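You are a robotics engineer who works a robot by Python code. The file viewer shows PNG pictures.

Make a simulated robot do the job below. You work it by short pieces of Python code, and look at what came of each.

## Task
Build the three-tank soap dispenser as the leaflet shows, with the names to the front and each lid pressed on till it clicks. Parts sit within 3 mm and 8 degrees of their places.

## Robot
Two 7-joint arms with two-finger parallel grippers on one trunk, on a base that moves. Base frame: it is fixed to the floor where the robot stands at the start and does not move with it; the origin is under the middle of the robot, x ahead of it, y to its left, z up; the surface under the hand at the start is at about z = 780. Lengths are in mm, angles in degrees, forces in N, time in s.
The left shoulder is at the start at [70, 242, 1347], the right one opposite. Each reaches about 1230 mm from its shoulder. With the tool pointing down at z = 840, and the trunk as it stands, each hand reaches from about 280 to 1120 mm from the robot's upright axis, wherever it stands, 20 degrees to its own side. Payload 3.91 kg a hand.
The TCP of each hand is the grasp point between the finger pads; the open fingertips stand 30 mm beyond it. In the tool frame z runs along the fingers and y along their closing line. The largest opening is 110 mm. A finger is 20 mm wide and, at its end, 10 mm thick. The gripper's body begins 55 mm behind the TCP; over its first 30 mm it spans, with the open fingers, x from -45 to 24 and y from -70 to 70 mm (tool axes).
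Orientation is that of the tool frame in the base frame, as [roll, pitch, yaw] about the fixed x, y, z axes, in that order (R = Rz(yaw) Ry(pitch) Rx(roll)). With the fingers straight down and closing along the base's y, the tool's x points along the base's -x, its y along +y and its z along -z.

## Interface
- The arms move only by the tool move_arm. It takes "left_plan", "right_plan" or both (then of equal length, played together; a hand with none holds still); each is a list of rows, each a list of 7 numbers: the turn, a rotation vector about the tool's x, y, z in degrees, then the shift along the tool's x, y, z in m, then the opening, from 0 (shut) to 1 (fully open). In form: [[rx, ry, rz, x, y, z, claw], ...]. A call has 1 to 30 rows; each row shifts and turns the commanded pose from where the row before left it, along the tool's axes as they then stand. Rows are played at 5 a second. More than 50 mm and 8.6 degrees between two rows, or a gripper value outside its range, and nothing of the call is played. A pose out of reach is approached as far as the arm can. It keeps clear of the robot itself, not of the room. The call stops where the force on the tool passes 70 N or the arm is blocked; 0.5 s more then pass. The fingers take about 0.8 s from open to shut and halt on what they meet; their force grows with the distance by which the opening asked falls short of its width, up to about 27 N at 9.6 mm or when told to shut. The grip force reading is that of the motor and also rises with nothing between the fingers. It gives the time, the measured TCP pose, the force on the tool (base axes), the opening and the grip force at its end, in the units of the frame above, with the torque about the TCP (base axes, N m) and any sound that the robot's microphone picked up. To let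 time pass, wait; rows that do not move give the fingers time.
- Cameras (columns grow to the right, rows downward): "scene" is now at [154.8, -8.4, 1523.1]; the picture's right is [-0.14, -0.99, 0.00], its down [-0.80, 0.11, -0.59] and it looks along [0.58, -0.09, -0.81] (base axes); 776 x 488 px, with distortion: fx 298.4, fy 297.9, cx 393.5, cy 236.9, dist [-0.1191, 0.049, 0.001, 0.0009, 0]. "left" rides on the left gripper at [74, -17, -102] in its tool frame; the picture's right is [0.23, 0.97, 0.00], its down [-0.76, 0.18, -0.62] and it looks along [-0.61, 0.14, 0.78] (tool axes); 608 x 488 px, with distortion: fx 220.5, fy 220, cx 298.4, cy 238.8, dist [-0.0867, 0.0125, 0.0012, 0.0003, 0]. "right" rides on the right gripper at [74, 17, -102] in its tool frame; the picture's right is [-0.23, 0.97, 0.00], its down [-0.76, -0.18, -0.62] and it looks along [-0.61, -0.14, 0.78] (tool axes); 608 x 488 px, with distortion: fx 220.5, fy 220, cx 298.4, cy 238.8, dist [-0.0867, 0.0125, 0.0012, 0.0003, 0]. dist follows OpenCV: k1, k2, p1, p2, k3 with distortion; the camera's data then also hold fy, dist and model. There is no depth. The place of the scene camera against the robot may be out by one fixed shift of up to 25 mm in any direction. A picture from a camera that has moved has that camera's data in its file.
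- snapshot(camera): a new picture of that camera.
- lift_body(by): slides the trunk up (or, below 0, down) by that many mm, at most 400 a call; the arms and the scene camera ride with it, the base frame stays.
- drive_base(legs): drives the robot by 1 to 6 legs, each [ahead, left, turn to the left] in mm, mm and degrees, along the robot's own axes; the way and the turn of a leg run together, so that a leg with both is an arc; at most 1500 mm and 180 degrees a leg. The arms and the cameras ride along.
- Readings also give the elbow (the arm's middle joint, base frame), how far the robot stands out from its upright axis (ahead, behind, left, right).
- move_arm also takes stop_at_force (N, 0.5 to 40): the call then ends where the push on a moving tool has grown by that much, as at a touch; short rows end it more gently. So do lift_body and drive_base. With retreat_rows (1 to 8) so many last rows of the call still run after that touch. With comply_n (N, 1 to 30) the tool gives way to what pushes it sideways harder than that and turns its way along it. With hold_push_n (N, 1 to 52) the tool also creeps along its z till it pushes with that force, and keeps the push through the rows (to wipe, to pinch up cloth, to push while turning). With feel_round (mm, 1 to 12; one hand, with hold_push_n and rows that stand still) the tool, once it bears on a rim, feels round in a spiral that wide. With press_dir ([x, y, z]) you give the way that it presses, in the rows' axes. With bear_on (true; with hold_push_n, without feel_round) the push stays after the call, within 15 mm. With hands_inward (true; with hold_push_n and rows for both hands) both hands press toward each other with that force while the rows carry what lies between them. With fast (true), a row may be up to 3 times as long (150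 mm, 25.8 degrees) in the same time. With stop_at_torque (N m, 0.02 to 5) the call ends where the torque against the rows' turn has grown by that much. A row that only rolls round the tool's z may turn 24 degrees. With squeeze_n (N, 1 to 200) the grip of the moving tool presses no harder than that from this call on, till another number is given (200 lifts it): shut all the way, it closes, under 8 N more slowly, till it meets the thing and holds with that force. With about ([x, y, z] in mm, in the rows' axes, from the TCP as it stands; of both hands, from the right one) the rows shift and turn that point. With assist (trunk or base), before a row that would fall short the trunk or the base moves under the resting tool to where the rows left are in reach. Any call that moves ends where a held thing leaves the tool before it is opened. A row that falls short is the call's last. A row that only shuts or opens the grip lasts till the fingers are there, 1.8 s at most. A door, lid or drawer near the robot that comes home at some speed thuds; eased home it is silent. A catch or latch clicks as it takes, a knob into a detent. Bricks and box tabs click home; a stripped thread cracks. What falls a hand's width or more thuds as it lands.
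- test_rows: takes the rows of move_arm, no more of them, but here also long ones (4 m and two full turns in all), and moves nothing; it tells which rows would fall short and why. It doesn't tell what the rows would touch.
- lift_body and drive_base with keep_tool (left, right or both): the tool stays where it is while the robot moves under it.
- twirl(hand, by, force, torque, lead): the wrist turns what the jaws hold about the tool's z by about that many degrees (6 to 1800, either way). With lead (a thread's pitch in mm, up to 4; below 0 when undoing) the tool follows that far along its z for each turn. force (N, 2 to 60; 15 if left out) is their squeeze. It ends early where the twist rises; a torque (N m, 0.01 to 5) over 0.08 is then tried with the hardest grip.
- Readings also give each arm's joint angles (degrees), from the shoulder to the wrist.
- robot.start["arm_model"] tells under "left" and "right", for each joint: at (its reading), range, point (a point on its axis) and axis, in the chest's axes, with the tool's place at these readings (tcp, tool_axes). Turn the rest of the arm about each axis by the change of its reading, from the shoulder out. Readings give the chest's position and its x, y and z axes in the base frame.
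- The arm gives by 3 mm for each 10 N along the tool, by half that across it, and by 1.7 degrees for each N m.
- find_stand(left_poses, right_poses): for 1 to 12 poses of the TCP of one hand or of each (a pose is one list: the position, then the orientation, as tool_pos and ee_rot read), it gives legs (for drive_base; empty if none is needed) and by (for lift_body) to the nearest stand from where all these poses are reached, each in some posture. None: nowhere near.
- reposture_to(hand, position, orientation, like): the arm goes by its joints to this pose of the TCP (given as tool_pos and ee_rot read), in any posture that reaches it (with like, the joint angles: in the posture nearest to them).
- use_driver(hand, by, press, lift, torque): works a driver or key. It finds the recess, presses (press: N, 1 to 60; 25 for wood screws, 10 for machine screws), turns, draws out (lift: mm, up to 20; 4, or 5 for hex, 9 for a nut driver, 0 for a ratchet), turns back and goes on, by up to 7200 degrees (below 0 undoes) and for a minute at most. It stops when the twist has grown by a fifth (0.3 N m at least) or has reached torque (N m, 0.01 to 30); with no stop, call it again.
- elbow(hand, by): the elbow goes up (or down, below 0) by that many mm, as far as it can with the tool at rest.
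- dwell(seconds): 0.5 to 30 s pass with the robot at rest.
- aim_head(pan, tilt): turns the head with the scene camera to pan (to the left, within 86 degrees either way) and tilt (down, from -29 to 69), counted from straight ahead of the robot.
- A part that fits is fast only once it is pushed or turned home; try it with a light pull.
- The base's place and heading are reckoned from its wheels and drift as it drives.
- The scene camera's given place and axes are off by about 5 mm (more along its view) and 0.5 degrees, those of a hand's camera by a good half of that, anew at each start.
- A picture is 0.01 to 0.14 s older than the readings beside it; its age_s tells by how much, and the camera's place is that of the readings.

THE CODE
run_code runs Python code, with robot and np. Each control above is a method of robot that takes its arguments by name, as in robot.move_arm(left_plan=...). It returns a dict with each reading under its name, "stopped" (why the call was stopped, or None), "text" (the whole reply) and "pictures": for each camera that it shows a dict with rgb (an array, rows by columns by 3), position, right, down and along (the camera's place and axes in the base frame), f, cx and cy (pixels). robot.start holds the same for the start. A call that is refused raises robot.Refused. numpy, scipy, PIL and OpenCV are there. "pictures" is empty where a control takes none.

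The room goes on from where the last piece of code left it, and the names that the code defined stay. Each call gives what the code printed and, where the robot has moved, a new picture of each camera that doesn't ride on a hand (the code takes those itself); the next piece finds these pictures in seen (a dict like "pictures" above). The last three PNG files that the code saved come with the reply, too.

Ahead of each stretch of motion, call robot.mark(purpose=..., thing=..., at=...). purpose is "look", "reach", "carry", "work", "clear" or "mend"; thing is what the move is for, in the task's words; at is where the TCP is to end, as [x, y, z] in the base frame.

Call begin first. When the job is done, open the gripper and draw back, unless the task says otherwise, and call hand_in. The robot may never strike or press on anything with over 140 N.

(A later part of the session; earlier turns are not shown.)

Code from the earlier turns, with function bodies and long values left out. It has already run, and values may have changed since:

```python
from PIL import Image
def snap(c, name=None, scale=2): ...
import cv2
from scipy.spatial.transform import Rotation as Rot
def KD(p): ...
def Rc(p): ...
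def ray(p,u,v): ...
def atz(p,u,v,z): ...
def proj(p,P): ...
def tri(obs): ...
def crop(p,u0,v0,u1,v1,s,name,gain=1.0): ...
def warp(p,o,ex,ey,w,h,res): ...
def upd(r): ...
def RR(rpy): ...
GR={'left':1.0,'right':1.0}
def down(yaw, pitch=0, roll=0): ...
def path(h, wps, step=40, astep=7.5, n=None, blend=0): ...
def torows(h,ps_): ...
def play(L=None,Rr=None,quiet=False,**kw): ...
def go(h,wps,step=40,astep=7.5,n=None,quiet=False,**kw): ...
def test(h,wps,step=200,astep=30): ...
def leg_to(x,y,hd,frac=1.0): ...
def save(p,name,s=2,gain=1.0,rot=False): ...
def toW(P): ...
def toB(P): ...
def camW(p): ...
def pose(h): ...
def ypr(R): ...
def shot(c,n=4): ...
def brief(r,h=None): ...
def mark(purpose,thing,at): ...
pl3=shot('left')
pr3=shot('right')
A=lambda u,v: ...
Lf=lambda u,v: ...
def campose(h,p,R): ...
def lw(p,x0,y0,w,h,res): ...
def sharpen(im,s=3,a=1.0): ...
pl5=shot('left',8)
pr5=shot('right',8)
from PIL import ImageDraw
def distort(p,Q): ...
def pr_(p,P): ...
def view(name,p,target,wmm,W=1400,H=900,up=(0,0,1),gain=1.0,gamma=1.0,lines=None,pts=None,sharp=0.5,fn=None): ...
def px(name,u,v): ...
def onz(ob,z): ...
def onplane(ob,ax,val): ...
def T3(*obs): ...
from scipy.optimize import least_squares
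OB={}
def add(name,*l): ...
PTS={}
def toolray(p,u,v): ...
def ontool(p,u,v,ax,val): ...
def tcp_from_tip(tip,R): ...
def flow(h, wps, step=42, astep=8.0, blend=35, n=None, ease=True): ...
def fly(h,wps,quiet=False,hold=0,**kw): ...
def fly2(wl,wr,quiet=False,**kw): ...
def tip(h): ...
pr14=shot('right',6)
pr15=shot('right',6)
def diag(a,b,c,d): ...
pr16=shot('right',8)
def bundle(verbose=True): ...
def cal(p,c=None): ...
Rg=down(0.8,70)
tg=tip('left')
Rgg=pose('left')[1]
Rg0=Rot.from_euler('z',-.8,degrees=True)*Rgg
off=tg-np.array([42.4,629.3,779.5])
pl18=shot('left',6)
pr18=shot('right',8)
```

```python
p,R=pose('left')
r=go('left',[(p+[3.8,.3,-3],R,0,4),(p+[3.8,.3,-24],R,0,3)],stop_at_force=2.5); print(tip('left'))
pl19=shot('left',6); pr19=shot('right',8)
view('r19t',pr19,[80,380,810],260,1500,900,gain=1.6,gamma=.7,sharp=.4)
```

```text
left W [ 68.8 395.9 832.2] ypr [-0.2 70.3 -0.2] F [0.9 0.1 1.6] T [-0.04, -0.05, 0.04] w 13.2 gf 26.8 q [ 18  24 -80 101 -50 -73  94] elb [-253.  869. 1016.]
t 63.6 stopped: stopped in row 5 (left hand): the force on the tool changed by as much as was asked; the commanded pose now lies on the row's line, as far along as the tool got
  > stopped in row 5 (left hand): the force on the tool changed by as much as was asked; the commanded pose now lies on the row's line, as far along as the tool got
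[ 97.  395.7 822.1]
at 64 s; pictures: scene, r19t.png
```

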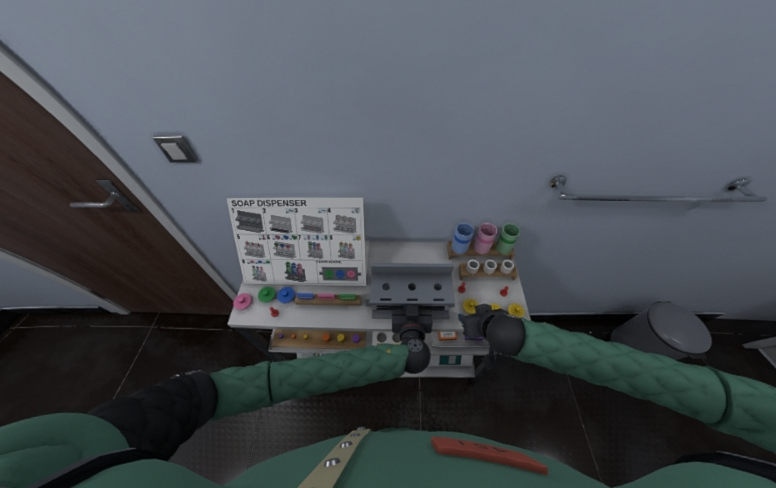

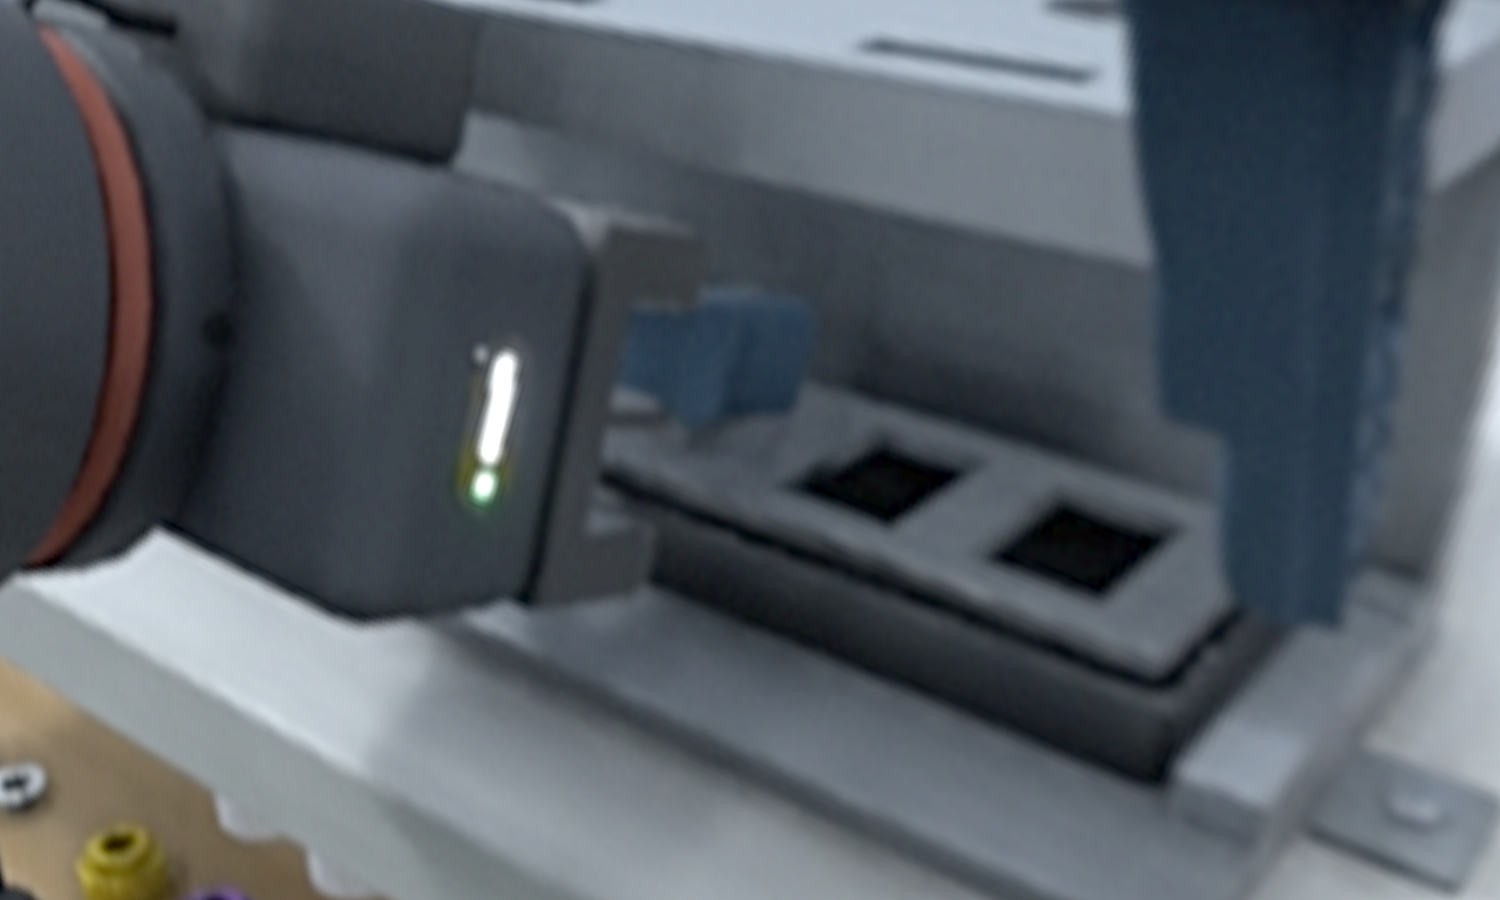

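```python
view('l19a',pl19,[62,495,803],60,900,600,gain=1.3,gamma=.8,sharp=.4)
view('l19b',pl19,[62,295,803],60,900,600,gain=1.3,gamma=.8,sharp=.4)
view('r19c',pr19,[85,310,803],80,1200,900,gain=2,gamma=.7,sharp=.6)
```

```text
at 64 s; pictures: l19a.png, l19b.png, r19c.png
```

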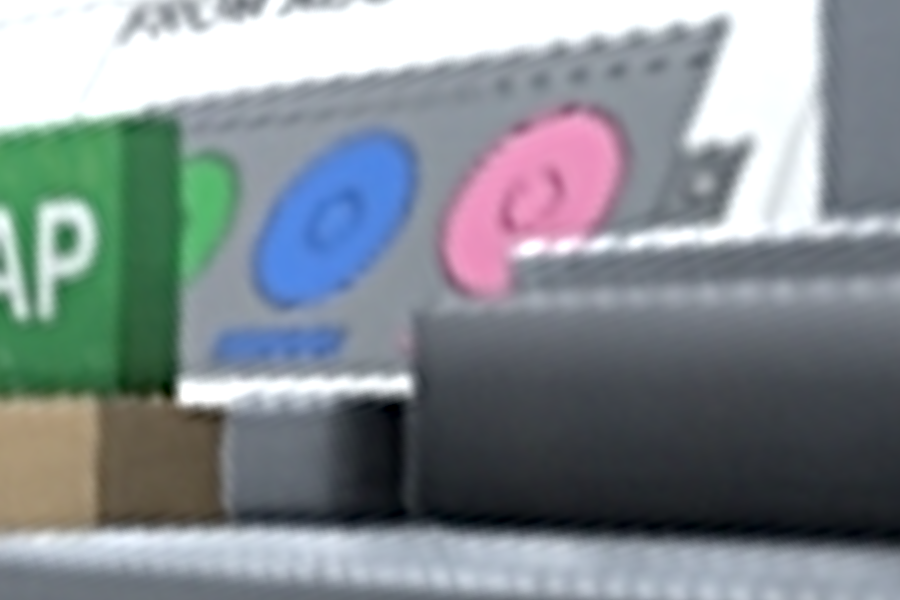

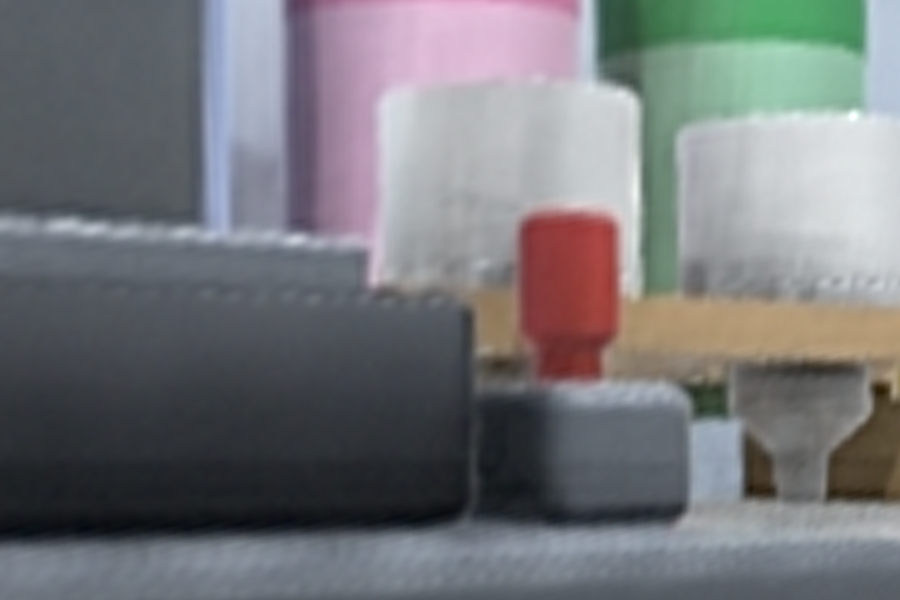

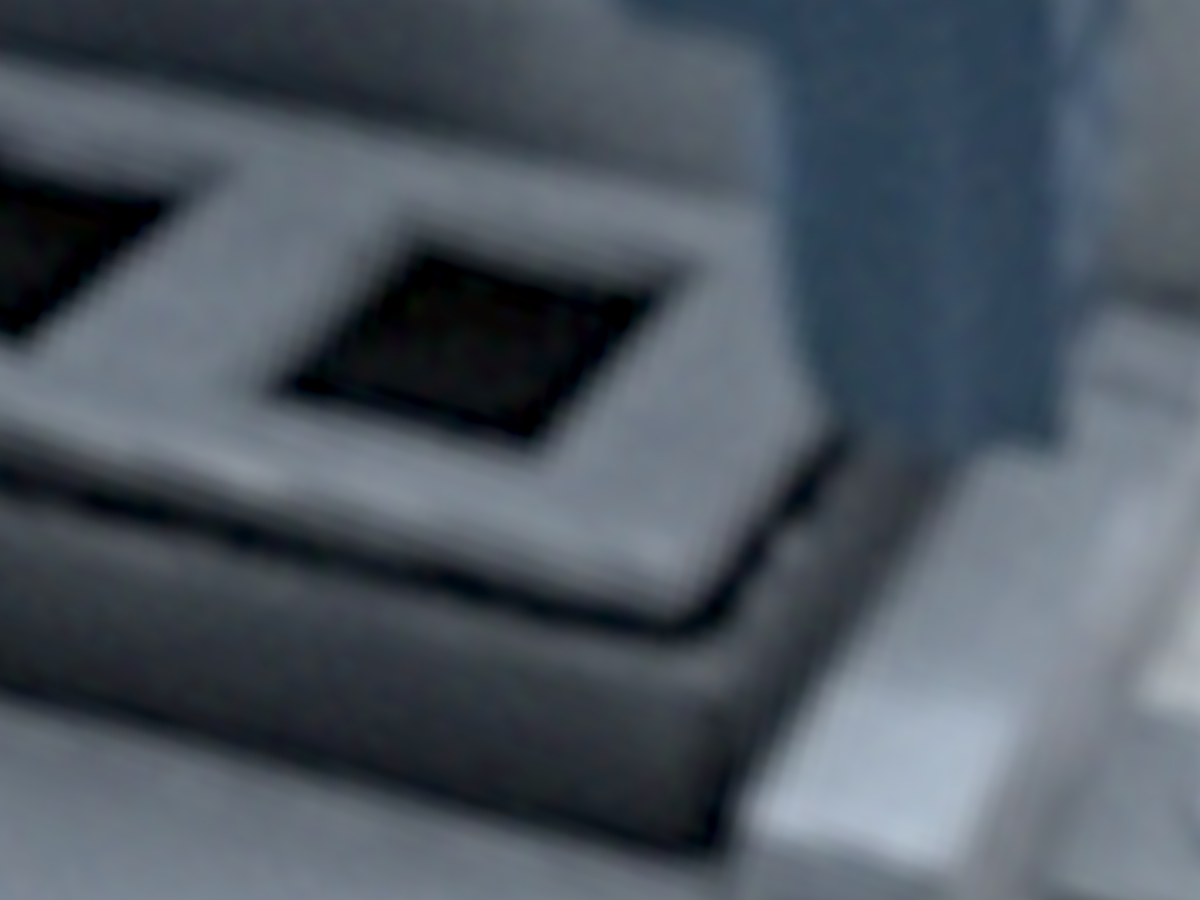

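```python
print('grate FR',T3(px('l19b',370,243),px('r19c',683,590)),'tray FR',T3(px('l19b',474,300),px('r19c',722,685)))
print('L: grate',onplane(px('l19a',510,247),0,67),'tray',onplane(px('l19a',412,312),0,62))
zt=806.5
print('grate rear',onz(px('r19c',700,195),zt),onz(px('r19c',0,55),zt),onz(px('r19t',820,387),zt),'front',onz(px('r19c',683,590),zt),onz(px('r19c',0,420),zt),onz(px('r19t',610,452),zt))
print('tray front inner',onz(px('r19c',680,640),803),onz(px('r19c',0,500),803))
view('r16c',pr16,[85,310,803],80,1200,900,gain=2.5,gamma=.65,sharp=.6)
view('r16d',pr16,[88,470,803],100,1200,700,gain=2.5,gamma=.65,sharp=.6)
```

```text
grate FR (array([ 67.1, 297.4, 806.4]), [array([-1.2, -1.4]), array([0.5, 0.6])]) tray FR (array([ 62.3, 292.6, 802.9]), [array([-0.4, -0.4]), array([0.1, 0.2])])
L: grate [ 67.  494.2 806.8] tray [ 62.  498.6 802.3]
grate rear [116.4 315.2 806.5] [118.1 374.8 806.5] [116.1 390.8 806.5] front [ 65.7 296.5 806.5] [ 67.9 345.6 806.5] [ 69.8 403.6 806.5]
tray front inner [ 65.5 296.5 803. ] [ 64.  343.6 803. ]
at 64 s; pictures: r16c.png, r16d.png
```

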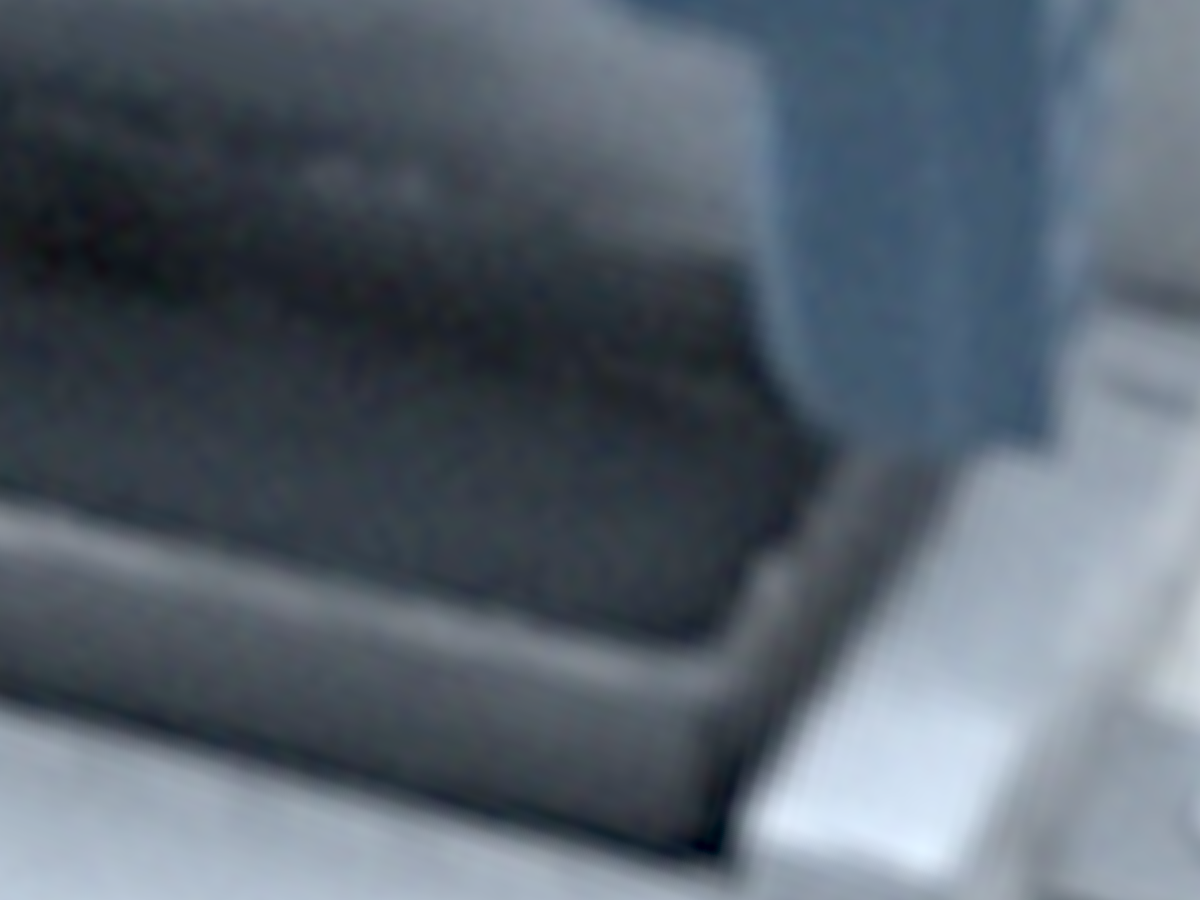

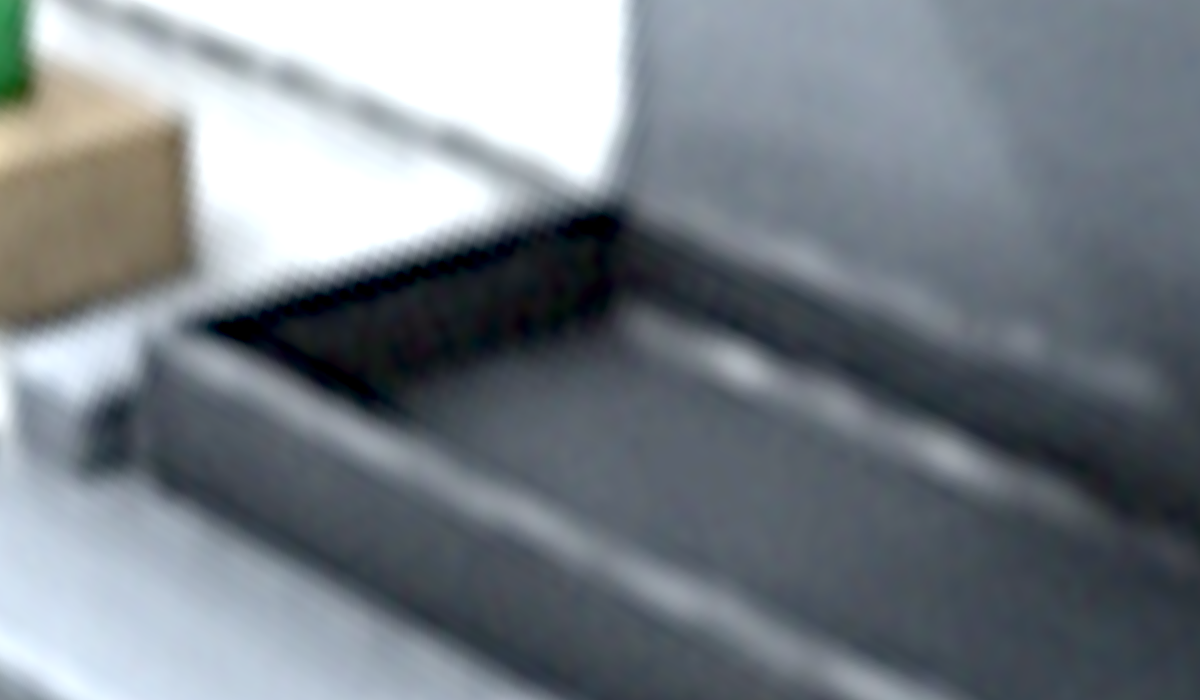

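```python
p,R=pose('left')
r=go('left',[(p+[-2,0,0],R,0,2),(p+[-2,0,-18],R,0,2.5)],stop_at_force=2.5); print(tip('left'))
pl20=shot('left',6); pr20=shot('right',8)
view('r20t',pr20,[80,380,810],260,1500,900,gain=1.6,gamma=.7,sharp=.4)
```

```text
left W [ 67.6 396.3 832.1] ypr [-0.4 70.2 -0. ] F [ 0.6  0.4 -1.3] T [0.0, 0.0, 0.02] w 13.2 gf 26.6 q [ 18  24 -80 101 -50 -73  94] elb [-251.  867. 1012.]
t 64.6 stopped: stopped in row 2 (left hand): the force on the tool changed by as much as was asked; the commanded pose now lies on the row's line, as far along as the tool got
  > stopped in row 2 (left hand): the force on the tool changed by as much as was asked; the commanded pose now lies on the row's line, as far along as the tool got
[ 95.9 396.1 821.9]
at 65 s; pictures: scene, r20t.png
```

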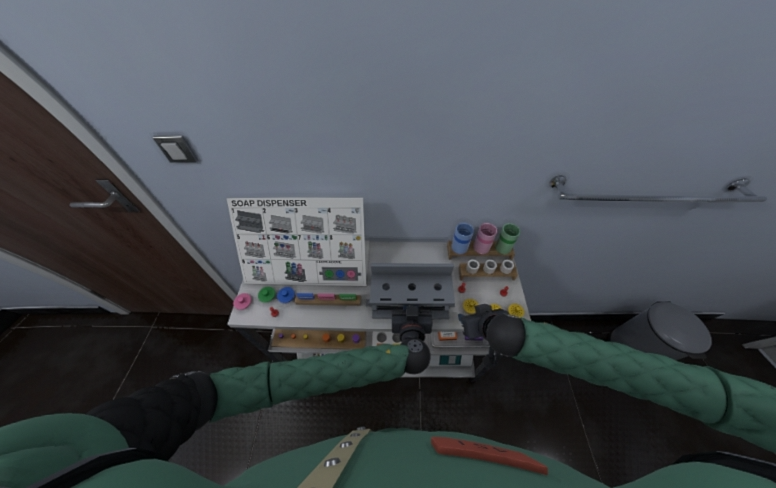

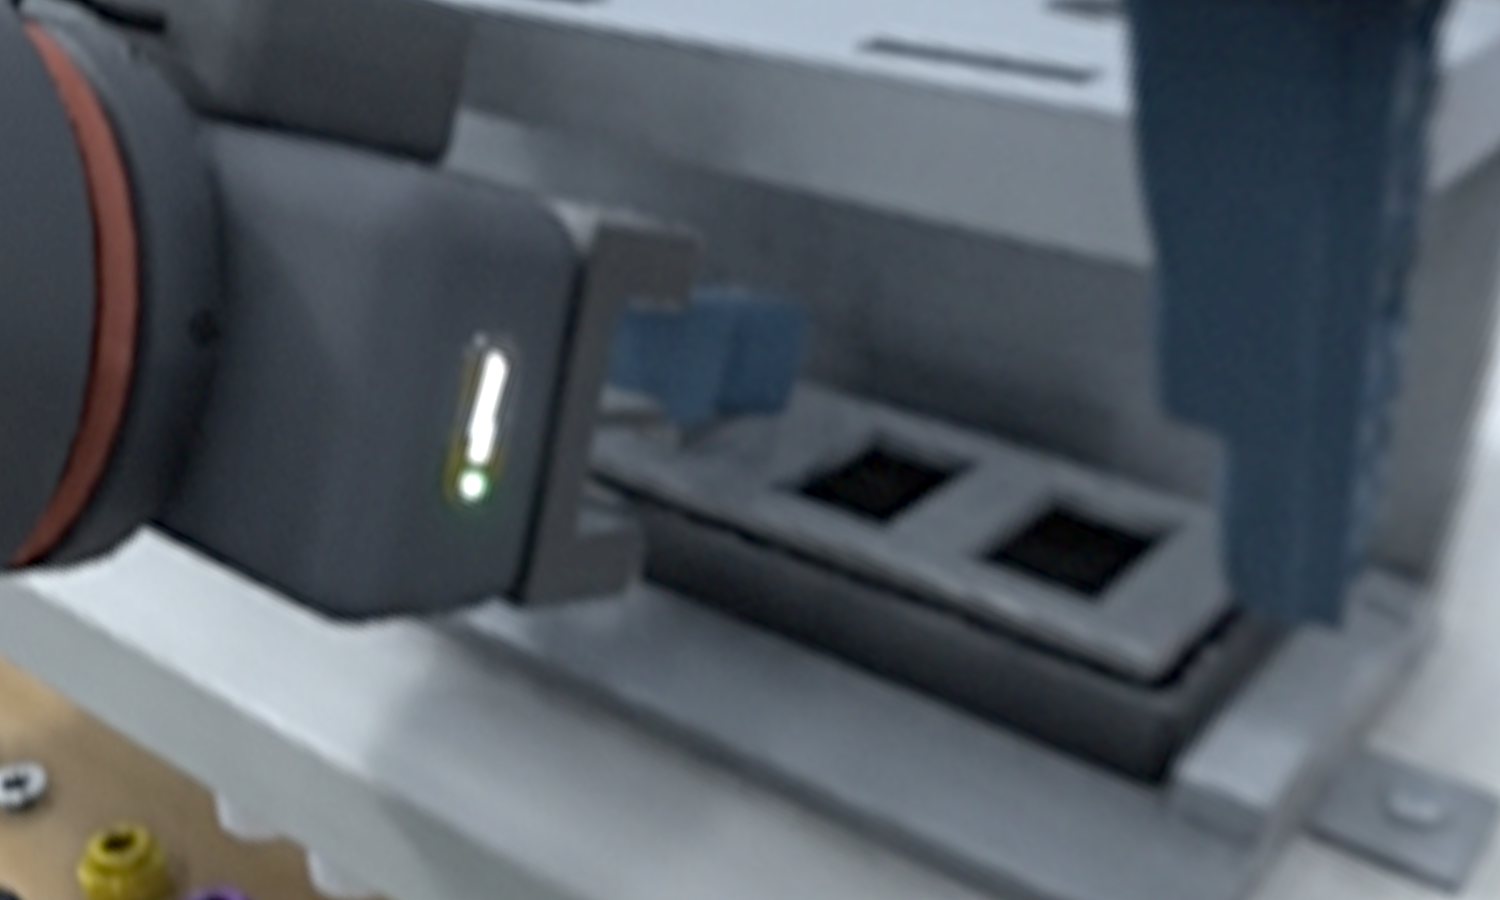

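```python
p,R=pose('left')
r=go('left',[(p+[0,0,-18],R,0,2.5)],stop_at_force=3); print(tip('left'))
pl20=shot('left',6); pr20=shot('right',8)
view('r20t',pr20,[80,380,810],260,1500,900,gain=1.6,gamma=.7,sharp=.4)
```

```text
left W [ 66.8 397.8 818.6] ypr [-0.3 70.1 -0.1] F [ 0.1 -0.3  1.9] T [-0.01, 0.03, -0.01] w 13.2 gf 27.0 q [ 18  24 -79  99 -51 -72  95] elb [-255.  866. 1012.]
t 66.5 stopped: stopped in row 7 (left hand): the force on the tool changed by as much as was asked; the commanded pose now lies on the row's line, as far along as the tool got
  > stopped in row 7 (left hand): the force on the tool changed by as much as was asked; the commanded pose now lies on the row's line, as far along as the tool got
[ 95.1 397.6 808.4]
at 67 s; pictures: scene, r20t.png
```

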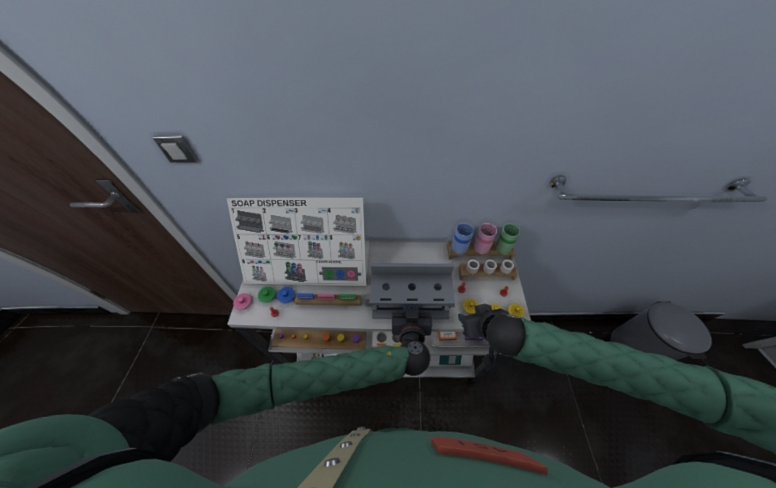

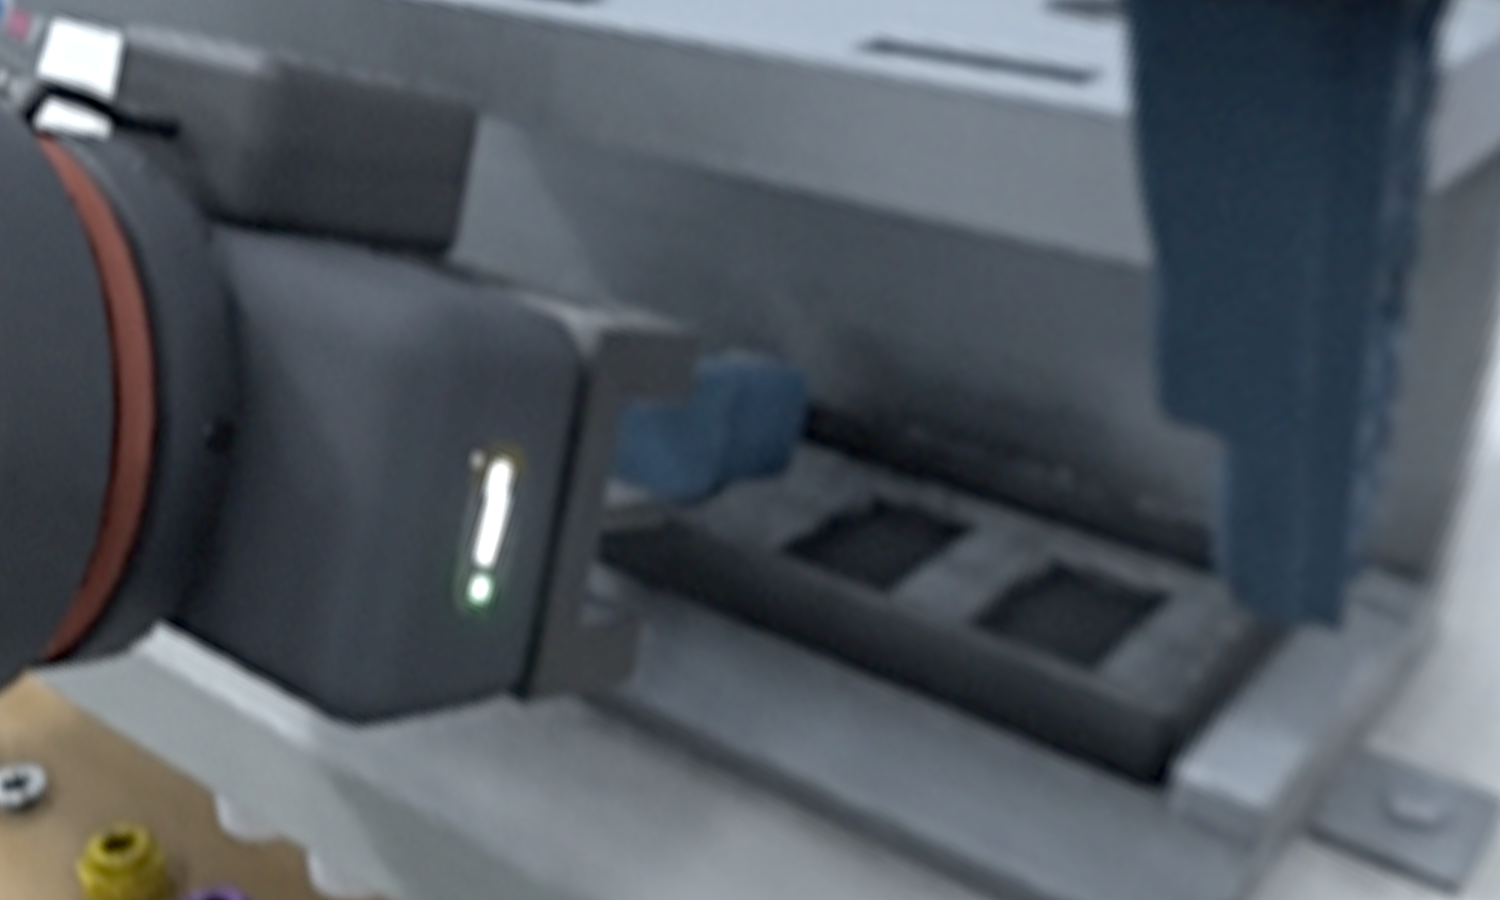

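```python
mark('clear','grate',[-20,600,930])
p,R=pose('left')
P=path('left',[(p,R,.25)],n=1); P+=[P[-1]]*2; GR['left']=.25
P+=flow('left',[(p+[-45,0,20],R,.25,20)],ease=False)
play(L=P,quiet=True)
mark('reach','valve',[199,189,850])
fly2([([-40,480,890],down(-10,60),.25),([10,620,950],down(-35,40),.25)],[([90,195,935],down(5,12),.46),([198,189,897],down(0,0),.46)],blend=40)
pl21=shot('left',6); pr21=shot('right',8); save(pl21,'left.png',2,1,True); save(pr21,'right.png',2,1.4,True)
view('l21t',pl21,[80,400,800],240,1500,900,gain=1.4,gamma=.75,sharp=.4)
```

```text
left W [ 13. 620. 948.] ypr [-34.5  40.2  -0.4] F [ 0.1 -0.3 -0.5] T [-0.01, -0.03, 0.02] w 27.1 gf 0.0 q [ 37  62 -88 130   6 -46  58] elb [-248. 1135. 1263.]
right W [197.7 191.5 895.8] ypr [-0.1 -0.   0.3] F [0.3 0.2 0.7] T [0.0, 0.03, 0.0] w 49.8 gf 0.1 q [ 33  44 -58 100  51 -84  48] elb [-166. -158. 1163.]
t 71.0 stopped: None
at 71 s; pictures: scene, left.png, right.png, l21t.png
```

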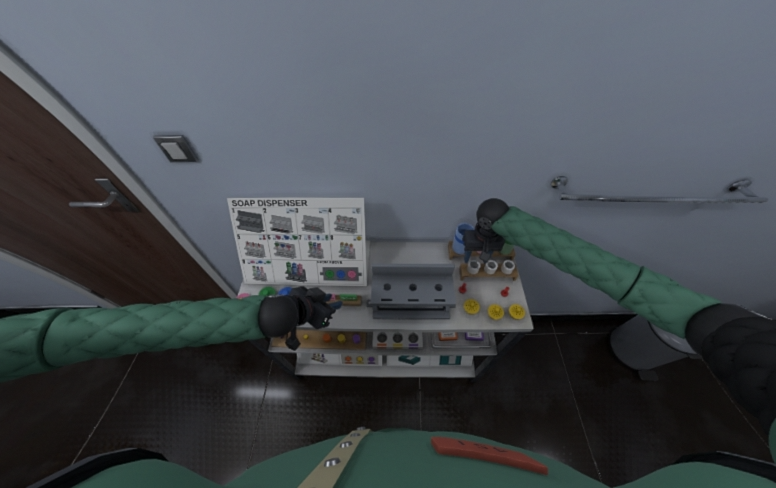

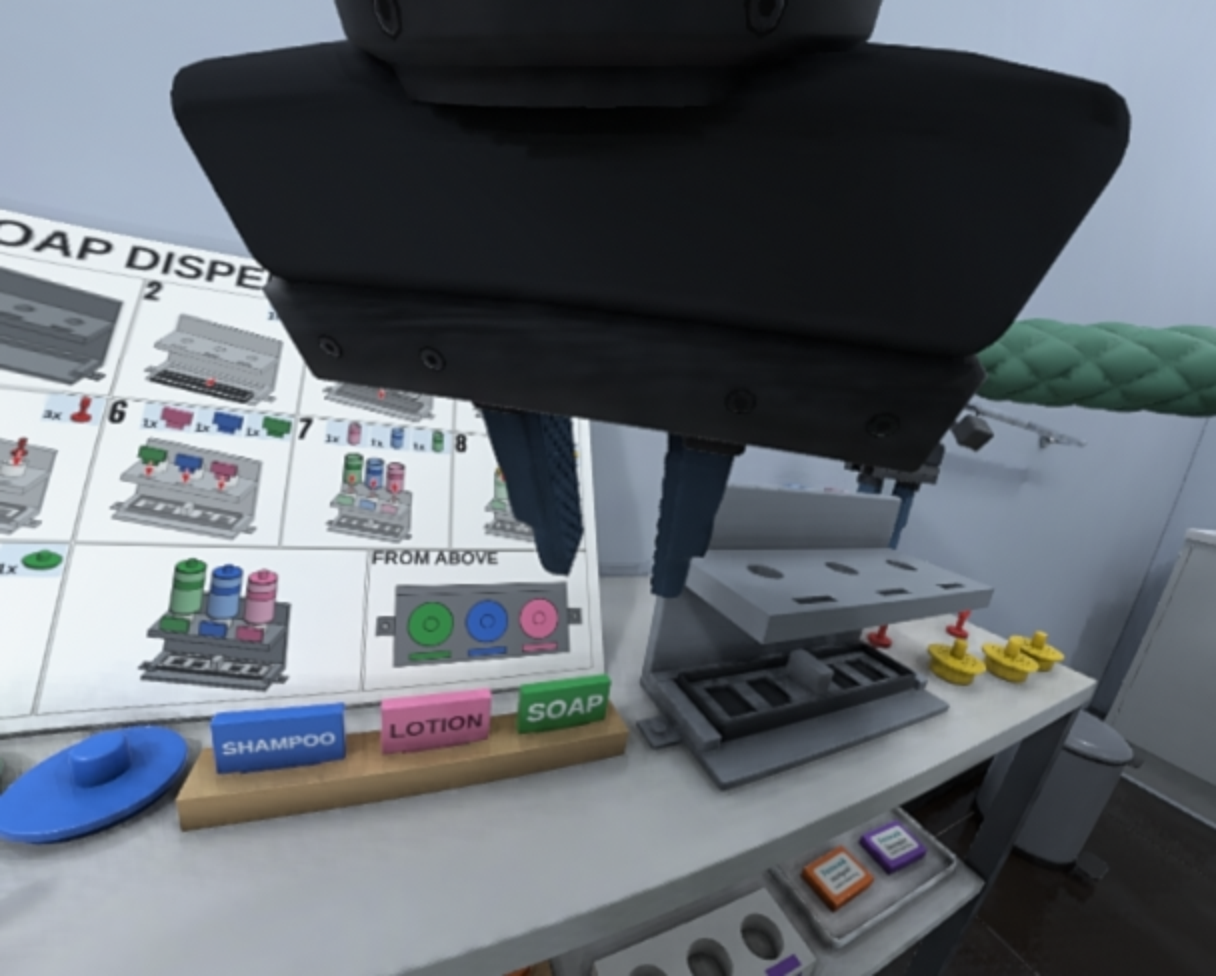

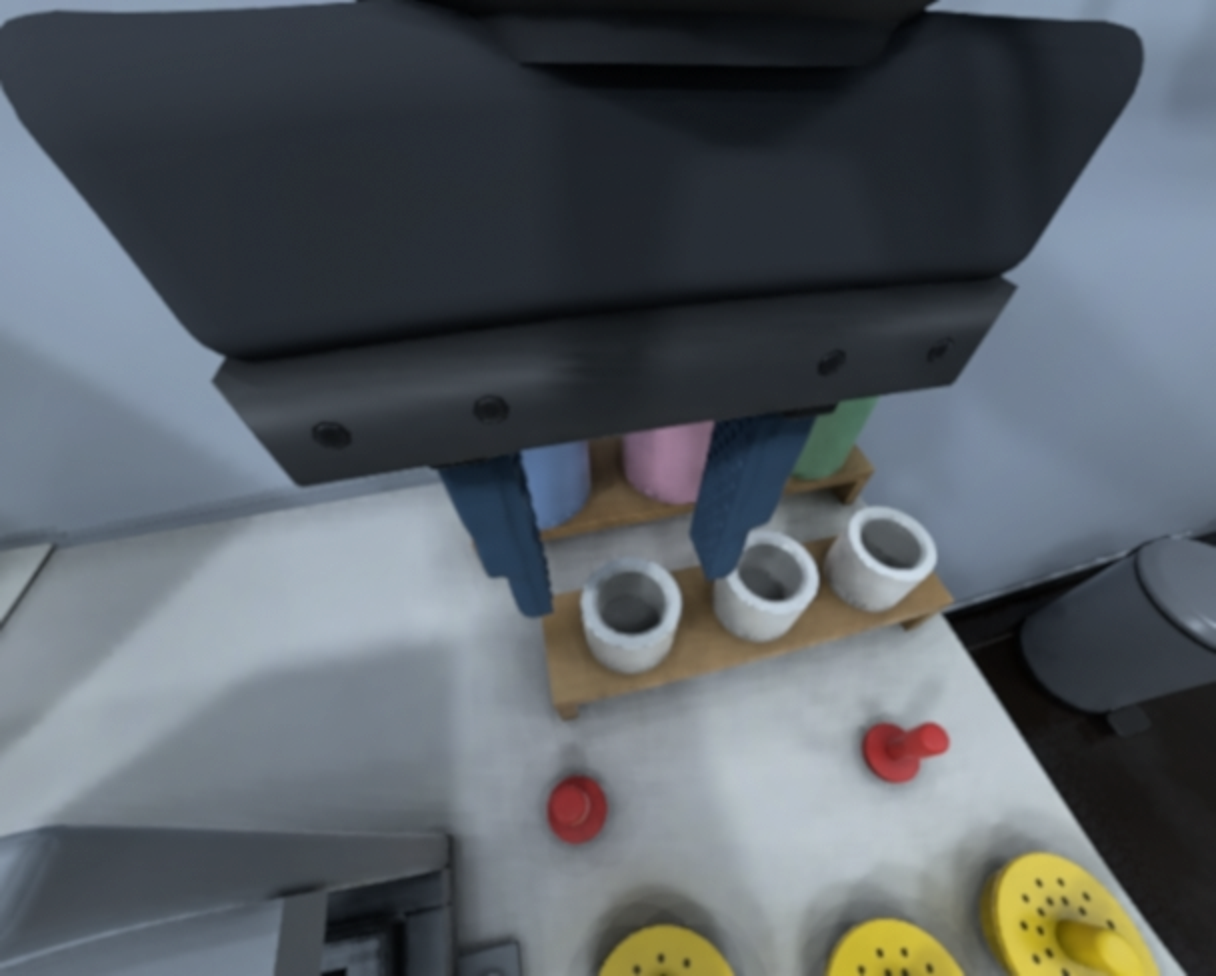

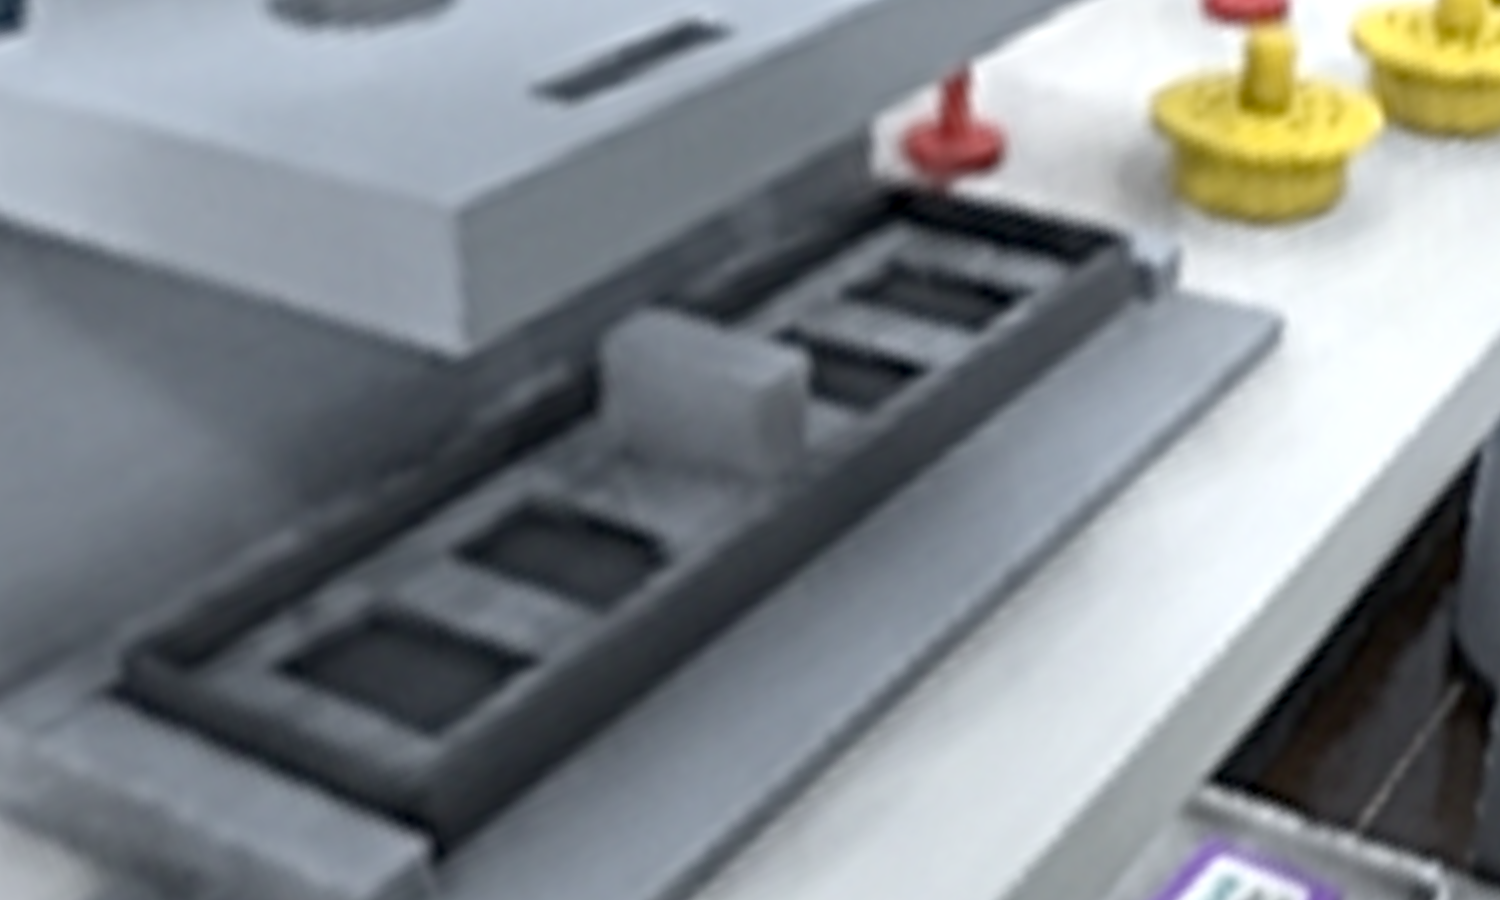

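```python
from scipy.ndimage import map_coordinates, gaussian_filter1d
def circ(c,r,n=60,a0=0,a1=360):
    t=np.radians(np.linspace(a0,a1,n)); return np.stack([c[0]+r*np.cos(t),c[1]+r*np.sin(t),np.full(n,float(c[2]))],-1)
def top(p,c,w,h=None,res=None,gain=1.,gamma=1.,circles=(),fn=None,sharp=.4):
    # picture laid on the level plane z=c[2]; up is +x, left is +y
    h=h or w; res=res or w/700; q=cal(p)
    W,H=int(w/res),int(h/res); U,Vv=np.meshgrid(np.arange(W),np.arange(H))
    P=np.stack([c[0]-(Vv-H/2)*res,c[1]-(U-W/2)*res,np.full(U.shape,float(c[2]))],-1)
    uv=pr_(q,P).astype(np.float32)
    im=cv2.remap(p['rgb'].astype(np.float32),uv[...,0],uv[...,1],cv2.INTER_CUBIC)
    if sharp: im=im+sharp*(im-cv2.GaussianBlur(im,(0,0),1/res))
    I=Image.fromarray((255*np.clip(im*gain/255,0,1)**gamma).astype(np.uint8)); dr=ImageDraw.Draw(I)
    for cc,r in circles:
        C=circ(cc,r,72); o=q['position']; C=o+(C-o)*((c[2]-o[2])/(C[:,2:]-o[2]))
        for a in C[::2]:
            x,y=W/2-(a[1]-c[1])/res,H/2-(a[0]-c[0])/res; dr.ellipse([x-1,y-1,x+1,y+1],fill=(255,255,0) if gain!=1.01 else (0,0,255))
    if fn: I.save(fn)
    return I
def sheet(ims,fn,cols=None):
    cols=cols or len(ims); w=max(i.width for i in ims); h=max(i.height for i in ims); rows=-(-len(ims)//cols)
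    S_=Image.new('RGB',(w*cols,h*rows))
    for k,i in enumerate(ims): S_.paste(i,(k%cols*w,k//cols*h))
    S_.save(fn)
def fitc(p,c,r,pol=0,span=2.5,arcs=((0,360),),fixr=False,ch=None,it=3):
    # pol=+1: brighter outside, -1: darker outside, 0: strongest colour change
    q=cal(p); c=np.array(c,float); img=p['rgb'].astype(float)
    th=np.radians(np.concatenate([np.arange(a,b,4.) for a,b in arcs]))
    for k in range(it):
        ds=np.arange(-span,span+.01,.1); dirs=np.stack([np.cos(th),np.sin(th),0*th],-1)
        P=c+dirs[:,None,:]*(r+ds)[None,:,None]; uv=pr_(q,P)
        prof=np.stack([map_coordinates(img[...,j],[uv[...,1],uv[...,0]],order=3,mode='nearest') for j in range(3)],-1)
        g=gaussian_filter1d(prof,2.5,axis=1,order=1,mode='nearest')
        sc=np.linalg.norm(g,axis=-1) if pol==0 else pol*(g@(np.array(ch) if ch is not None else np.ones(3)/3))
        j=np.argmax(sc[:,2:-2],1)+2; wgt=sc[np.arange(len(th)),j]; ok=(wgt>.25*np.median(wgt))&(j>2)&(j<len(ds)-3)
        E=P[np.arange(len(th)),j][ok][:,:2]
        f=lambda x:np.hypot(E[:,0]-x[0],E[:,1]-x[1])-(r if fixr else x[2])
        s=least_squares(f,[c[0],c[1],r],loss='cauchy',f_scale=.3); c[:2]=s.x[:2]
        if not fixr: r=s.x[2]
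        span=max(1.5,span*.7)
    return c,round(float(r),2),round(float(np.median(abs(s.fun))),2),int(ok.sum())
VAL=[]
for c0 in [(199.5,189.5,843.5),(197,132.5,843.5),(197,73.5,843.5)]:
    print([fitc(p,c0,12.7,+1) for p in(pr21,pr5,pr3)])
    VAL.append(fitc(pr21,c0,12.7,+1))
top(pr21,[170,140,843.5],220,140,.15,gain=1.3,circles=[(v[0],v[1]) for v in VAL]+[(v[0],19) for v in VAL],fn='a.png')
sheet([top(pr21,[138,226,818.5],40,res=.08,gain=1.4),top(pr21,[125,87,818.5],40,res=.08,gain=1.4)],'b.png')
```

```text
[(array([195.5, 188.7, 843.5]), 13.01, 0.09, 88), (array([197.4, 190. , 843.5]), 13.04, 0.1, 90), (array([196.7, 189.6, 843.5]), 12.76, 0.11, 90)]
[(array([195.3, 131.8, 843.5]), 12.96, 0.1, 82), (array([197.2, 132.1, 843.5]), 13.16, 0.1, 90), (array([196.6, 131.6, 843.5]), 12.76, 0.11, 90)]
[(array([195.2,  74.8, 843.5]), 12.86, 0.08, 90), (array([197.2,  74.4, 843.5]), 13.05, 0.1, 90), (array([196.3,  74.1, 843.5]), 12.36, 0.1, 90)]
at 71 s; pictures: a.png, b.png
```

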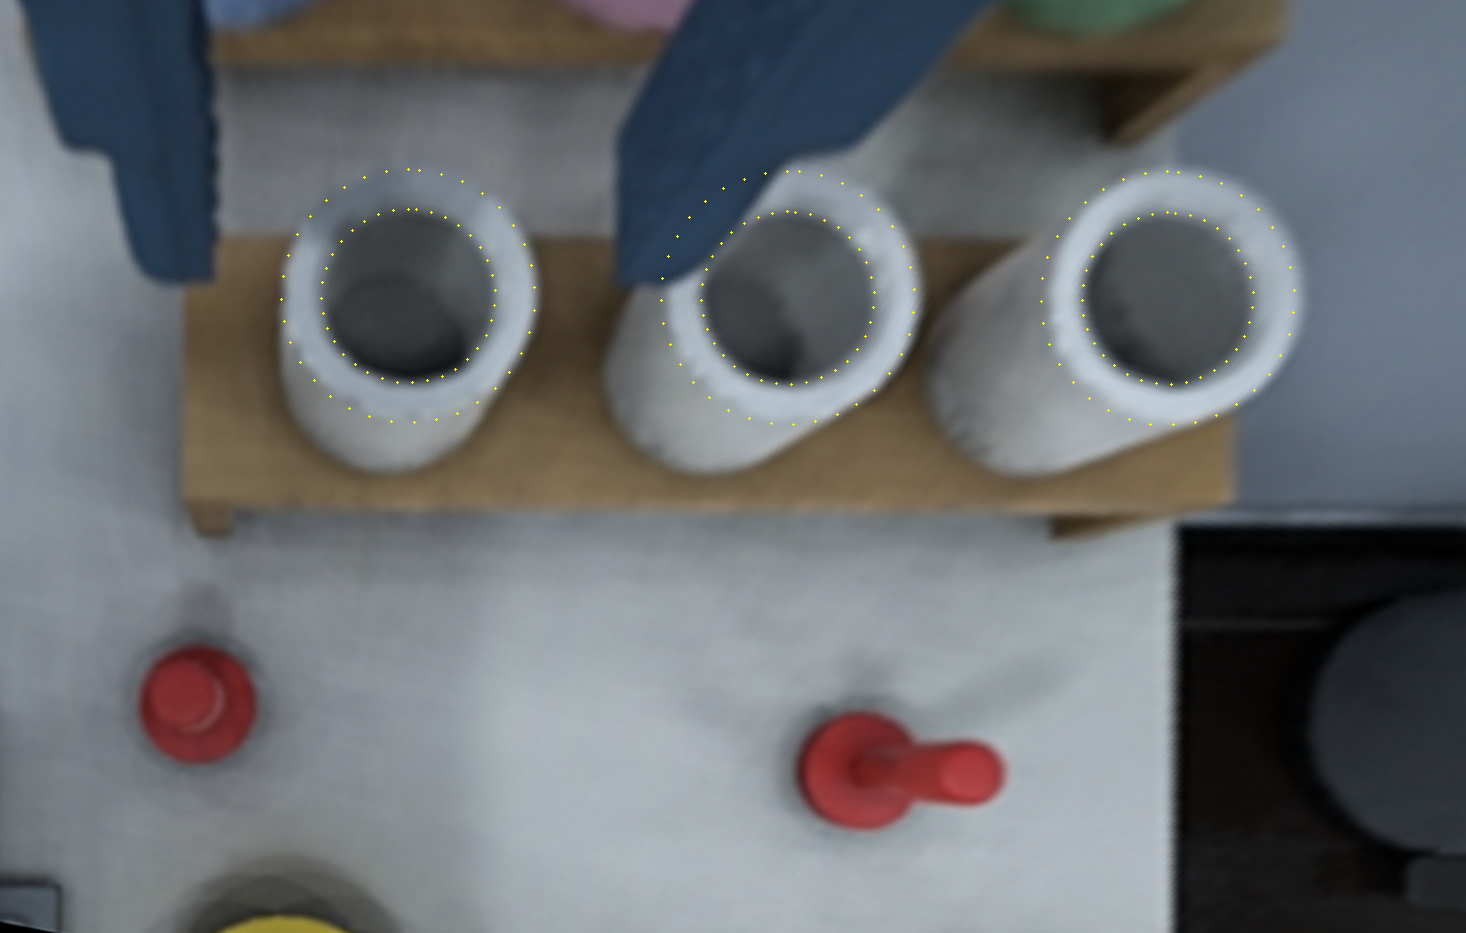

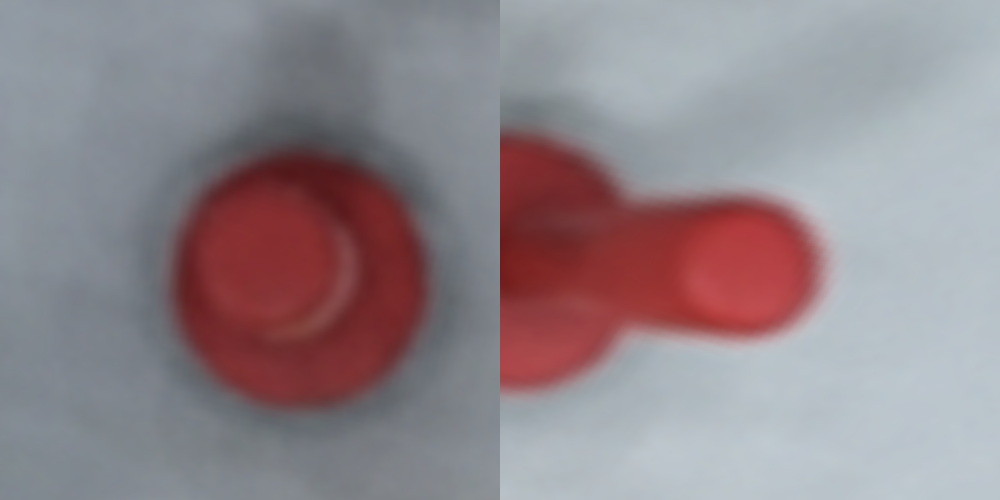

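```python
def addc(name,p,c,replace=True):
    u,v=pr_(cal(p),np.array(c,float)); L=OB.setdefault(name,[])
    if replace: L[:]=[o for o in L if o[0] is not p]
    L.append((p,float(u),float(v)))
for nm,c0 in zip(['v1','v2','v3'],[(197,189.5,843.5),(197,132,843.5),(197,74.5,843.5)]):
    for p in(pr21,pr5,pr3): addc(nm,p,fitc(p,c0,12.9,+1)[0])
addc('p1',pr21,[138-(255-250)*.08,226-(265-250)*.08,818.5]); addc('p2',pr21,[125-(266-250)*.08,87-(752-750)*.08,818.5])
for nm,p_ in dict(hL=[pl5,pr5,pl3,pr3,pl21],hM=[pl5,pr5,pl3,pr3,pl21],hR=[pl5,pr5,pl3,pr3,pl21,pr14,pr15]).items():
    for p in p_:
        f=fitc(p,PTS[nm],11.7,+1); print(nm,p['name'],f); 
        if f[2]<.4: addc(nm,p,f[0])
def toolview(p,name,c,w,gain=1.5,W=700):
    tp,tR=p['tool']; return view(name,p,tp+tR.apply(c),w,W,W,up=tR.apply([0,0,-1]),gain=gain,gamma=.8,sharp=.3,fn='')
def tv(p,name,hw,gain=1.5):
    tp,tR=p['tool']; ims=[]
    for s_ in(1,-1):
        box=[[10,s_*hw,0],[10,s_*hw,30],[-10,s_*hw,30],[-10,s_*hw,0]]; b2=[[10,s_*hw,30],[10,s_*(hw+10),30],[10,s_*(hw+10),0]]
        ims.append(view(name+str(s_),p,tp+tR.apply([0,s_*(hw+3),18]),50,700,700,up=tR.apply([0,0,-1]),gain=gain,gamma=.8,sharp=.3,fn='',lines=[tp+tR.apply(box),tp+tR.apply(b2)]))
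    return ims
sheet(tv(pr21,'fr',24.9)+tv(pl21,'fl',13.55),'a.png',2)
```

```text
hL left (array([ 88.7, 471. , 891.1]), 11.67, 0.2, 90)
hL right (array([ 88.7, 471.8, 891.1]), 11.44, 0.11, 83)
hL left (array([ 88.9, 471. , 891.1]), 11.63, 0.1, 90)
hL right (array([ 88.9, 471.8, 891.1]), 11.57, 0.12, 72)
hL left (array([ 90.3, 470.4, 891.1]), 11.41, 0.34, 90)
hM left (array([ 88.5, 396.2, 891.2]), 11.74, 0.19, 90)
hM right (array([ 88.5, 396.6, 891.2]), 11.62, 0.09, 90)
hM left (array([ 88.7, 396.3, 891.2]), 11.67, 0.11, 90)
hM right (array([ 88.6, 396.9, 891.2]), 11.45, 0.1, 90)
hM left (array([ 89.6, 396.2, 891.2]), 11.5, 0.52, 90)
hR left (array([ 88.4, 321.4, 891.3]), 11.7, 0.4, 90)
hR right (array([ 88.2, 321.7, 891.3]), 11.68, 0.1, 90)
hR left (array([ 88.3, 321.8, 891.3]), 11.76, 0.19, 78)
hR right (array([ 88.5, 321.7, 891.3]), 11.34, 0.09, 90)
hR left (array([ 89.3, 322.3, 891.3]), 11.52, 0.45, 90)
hR right (array([ 88.4, 321.6, 891.3]), 11.76, 0.0, 90)
hR right (array([ 88.7, 321.6, 891.3]), 11.72, 0.01, 90)
at 71 s; pictures: a.png
```

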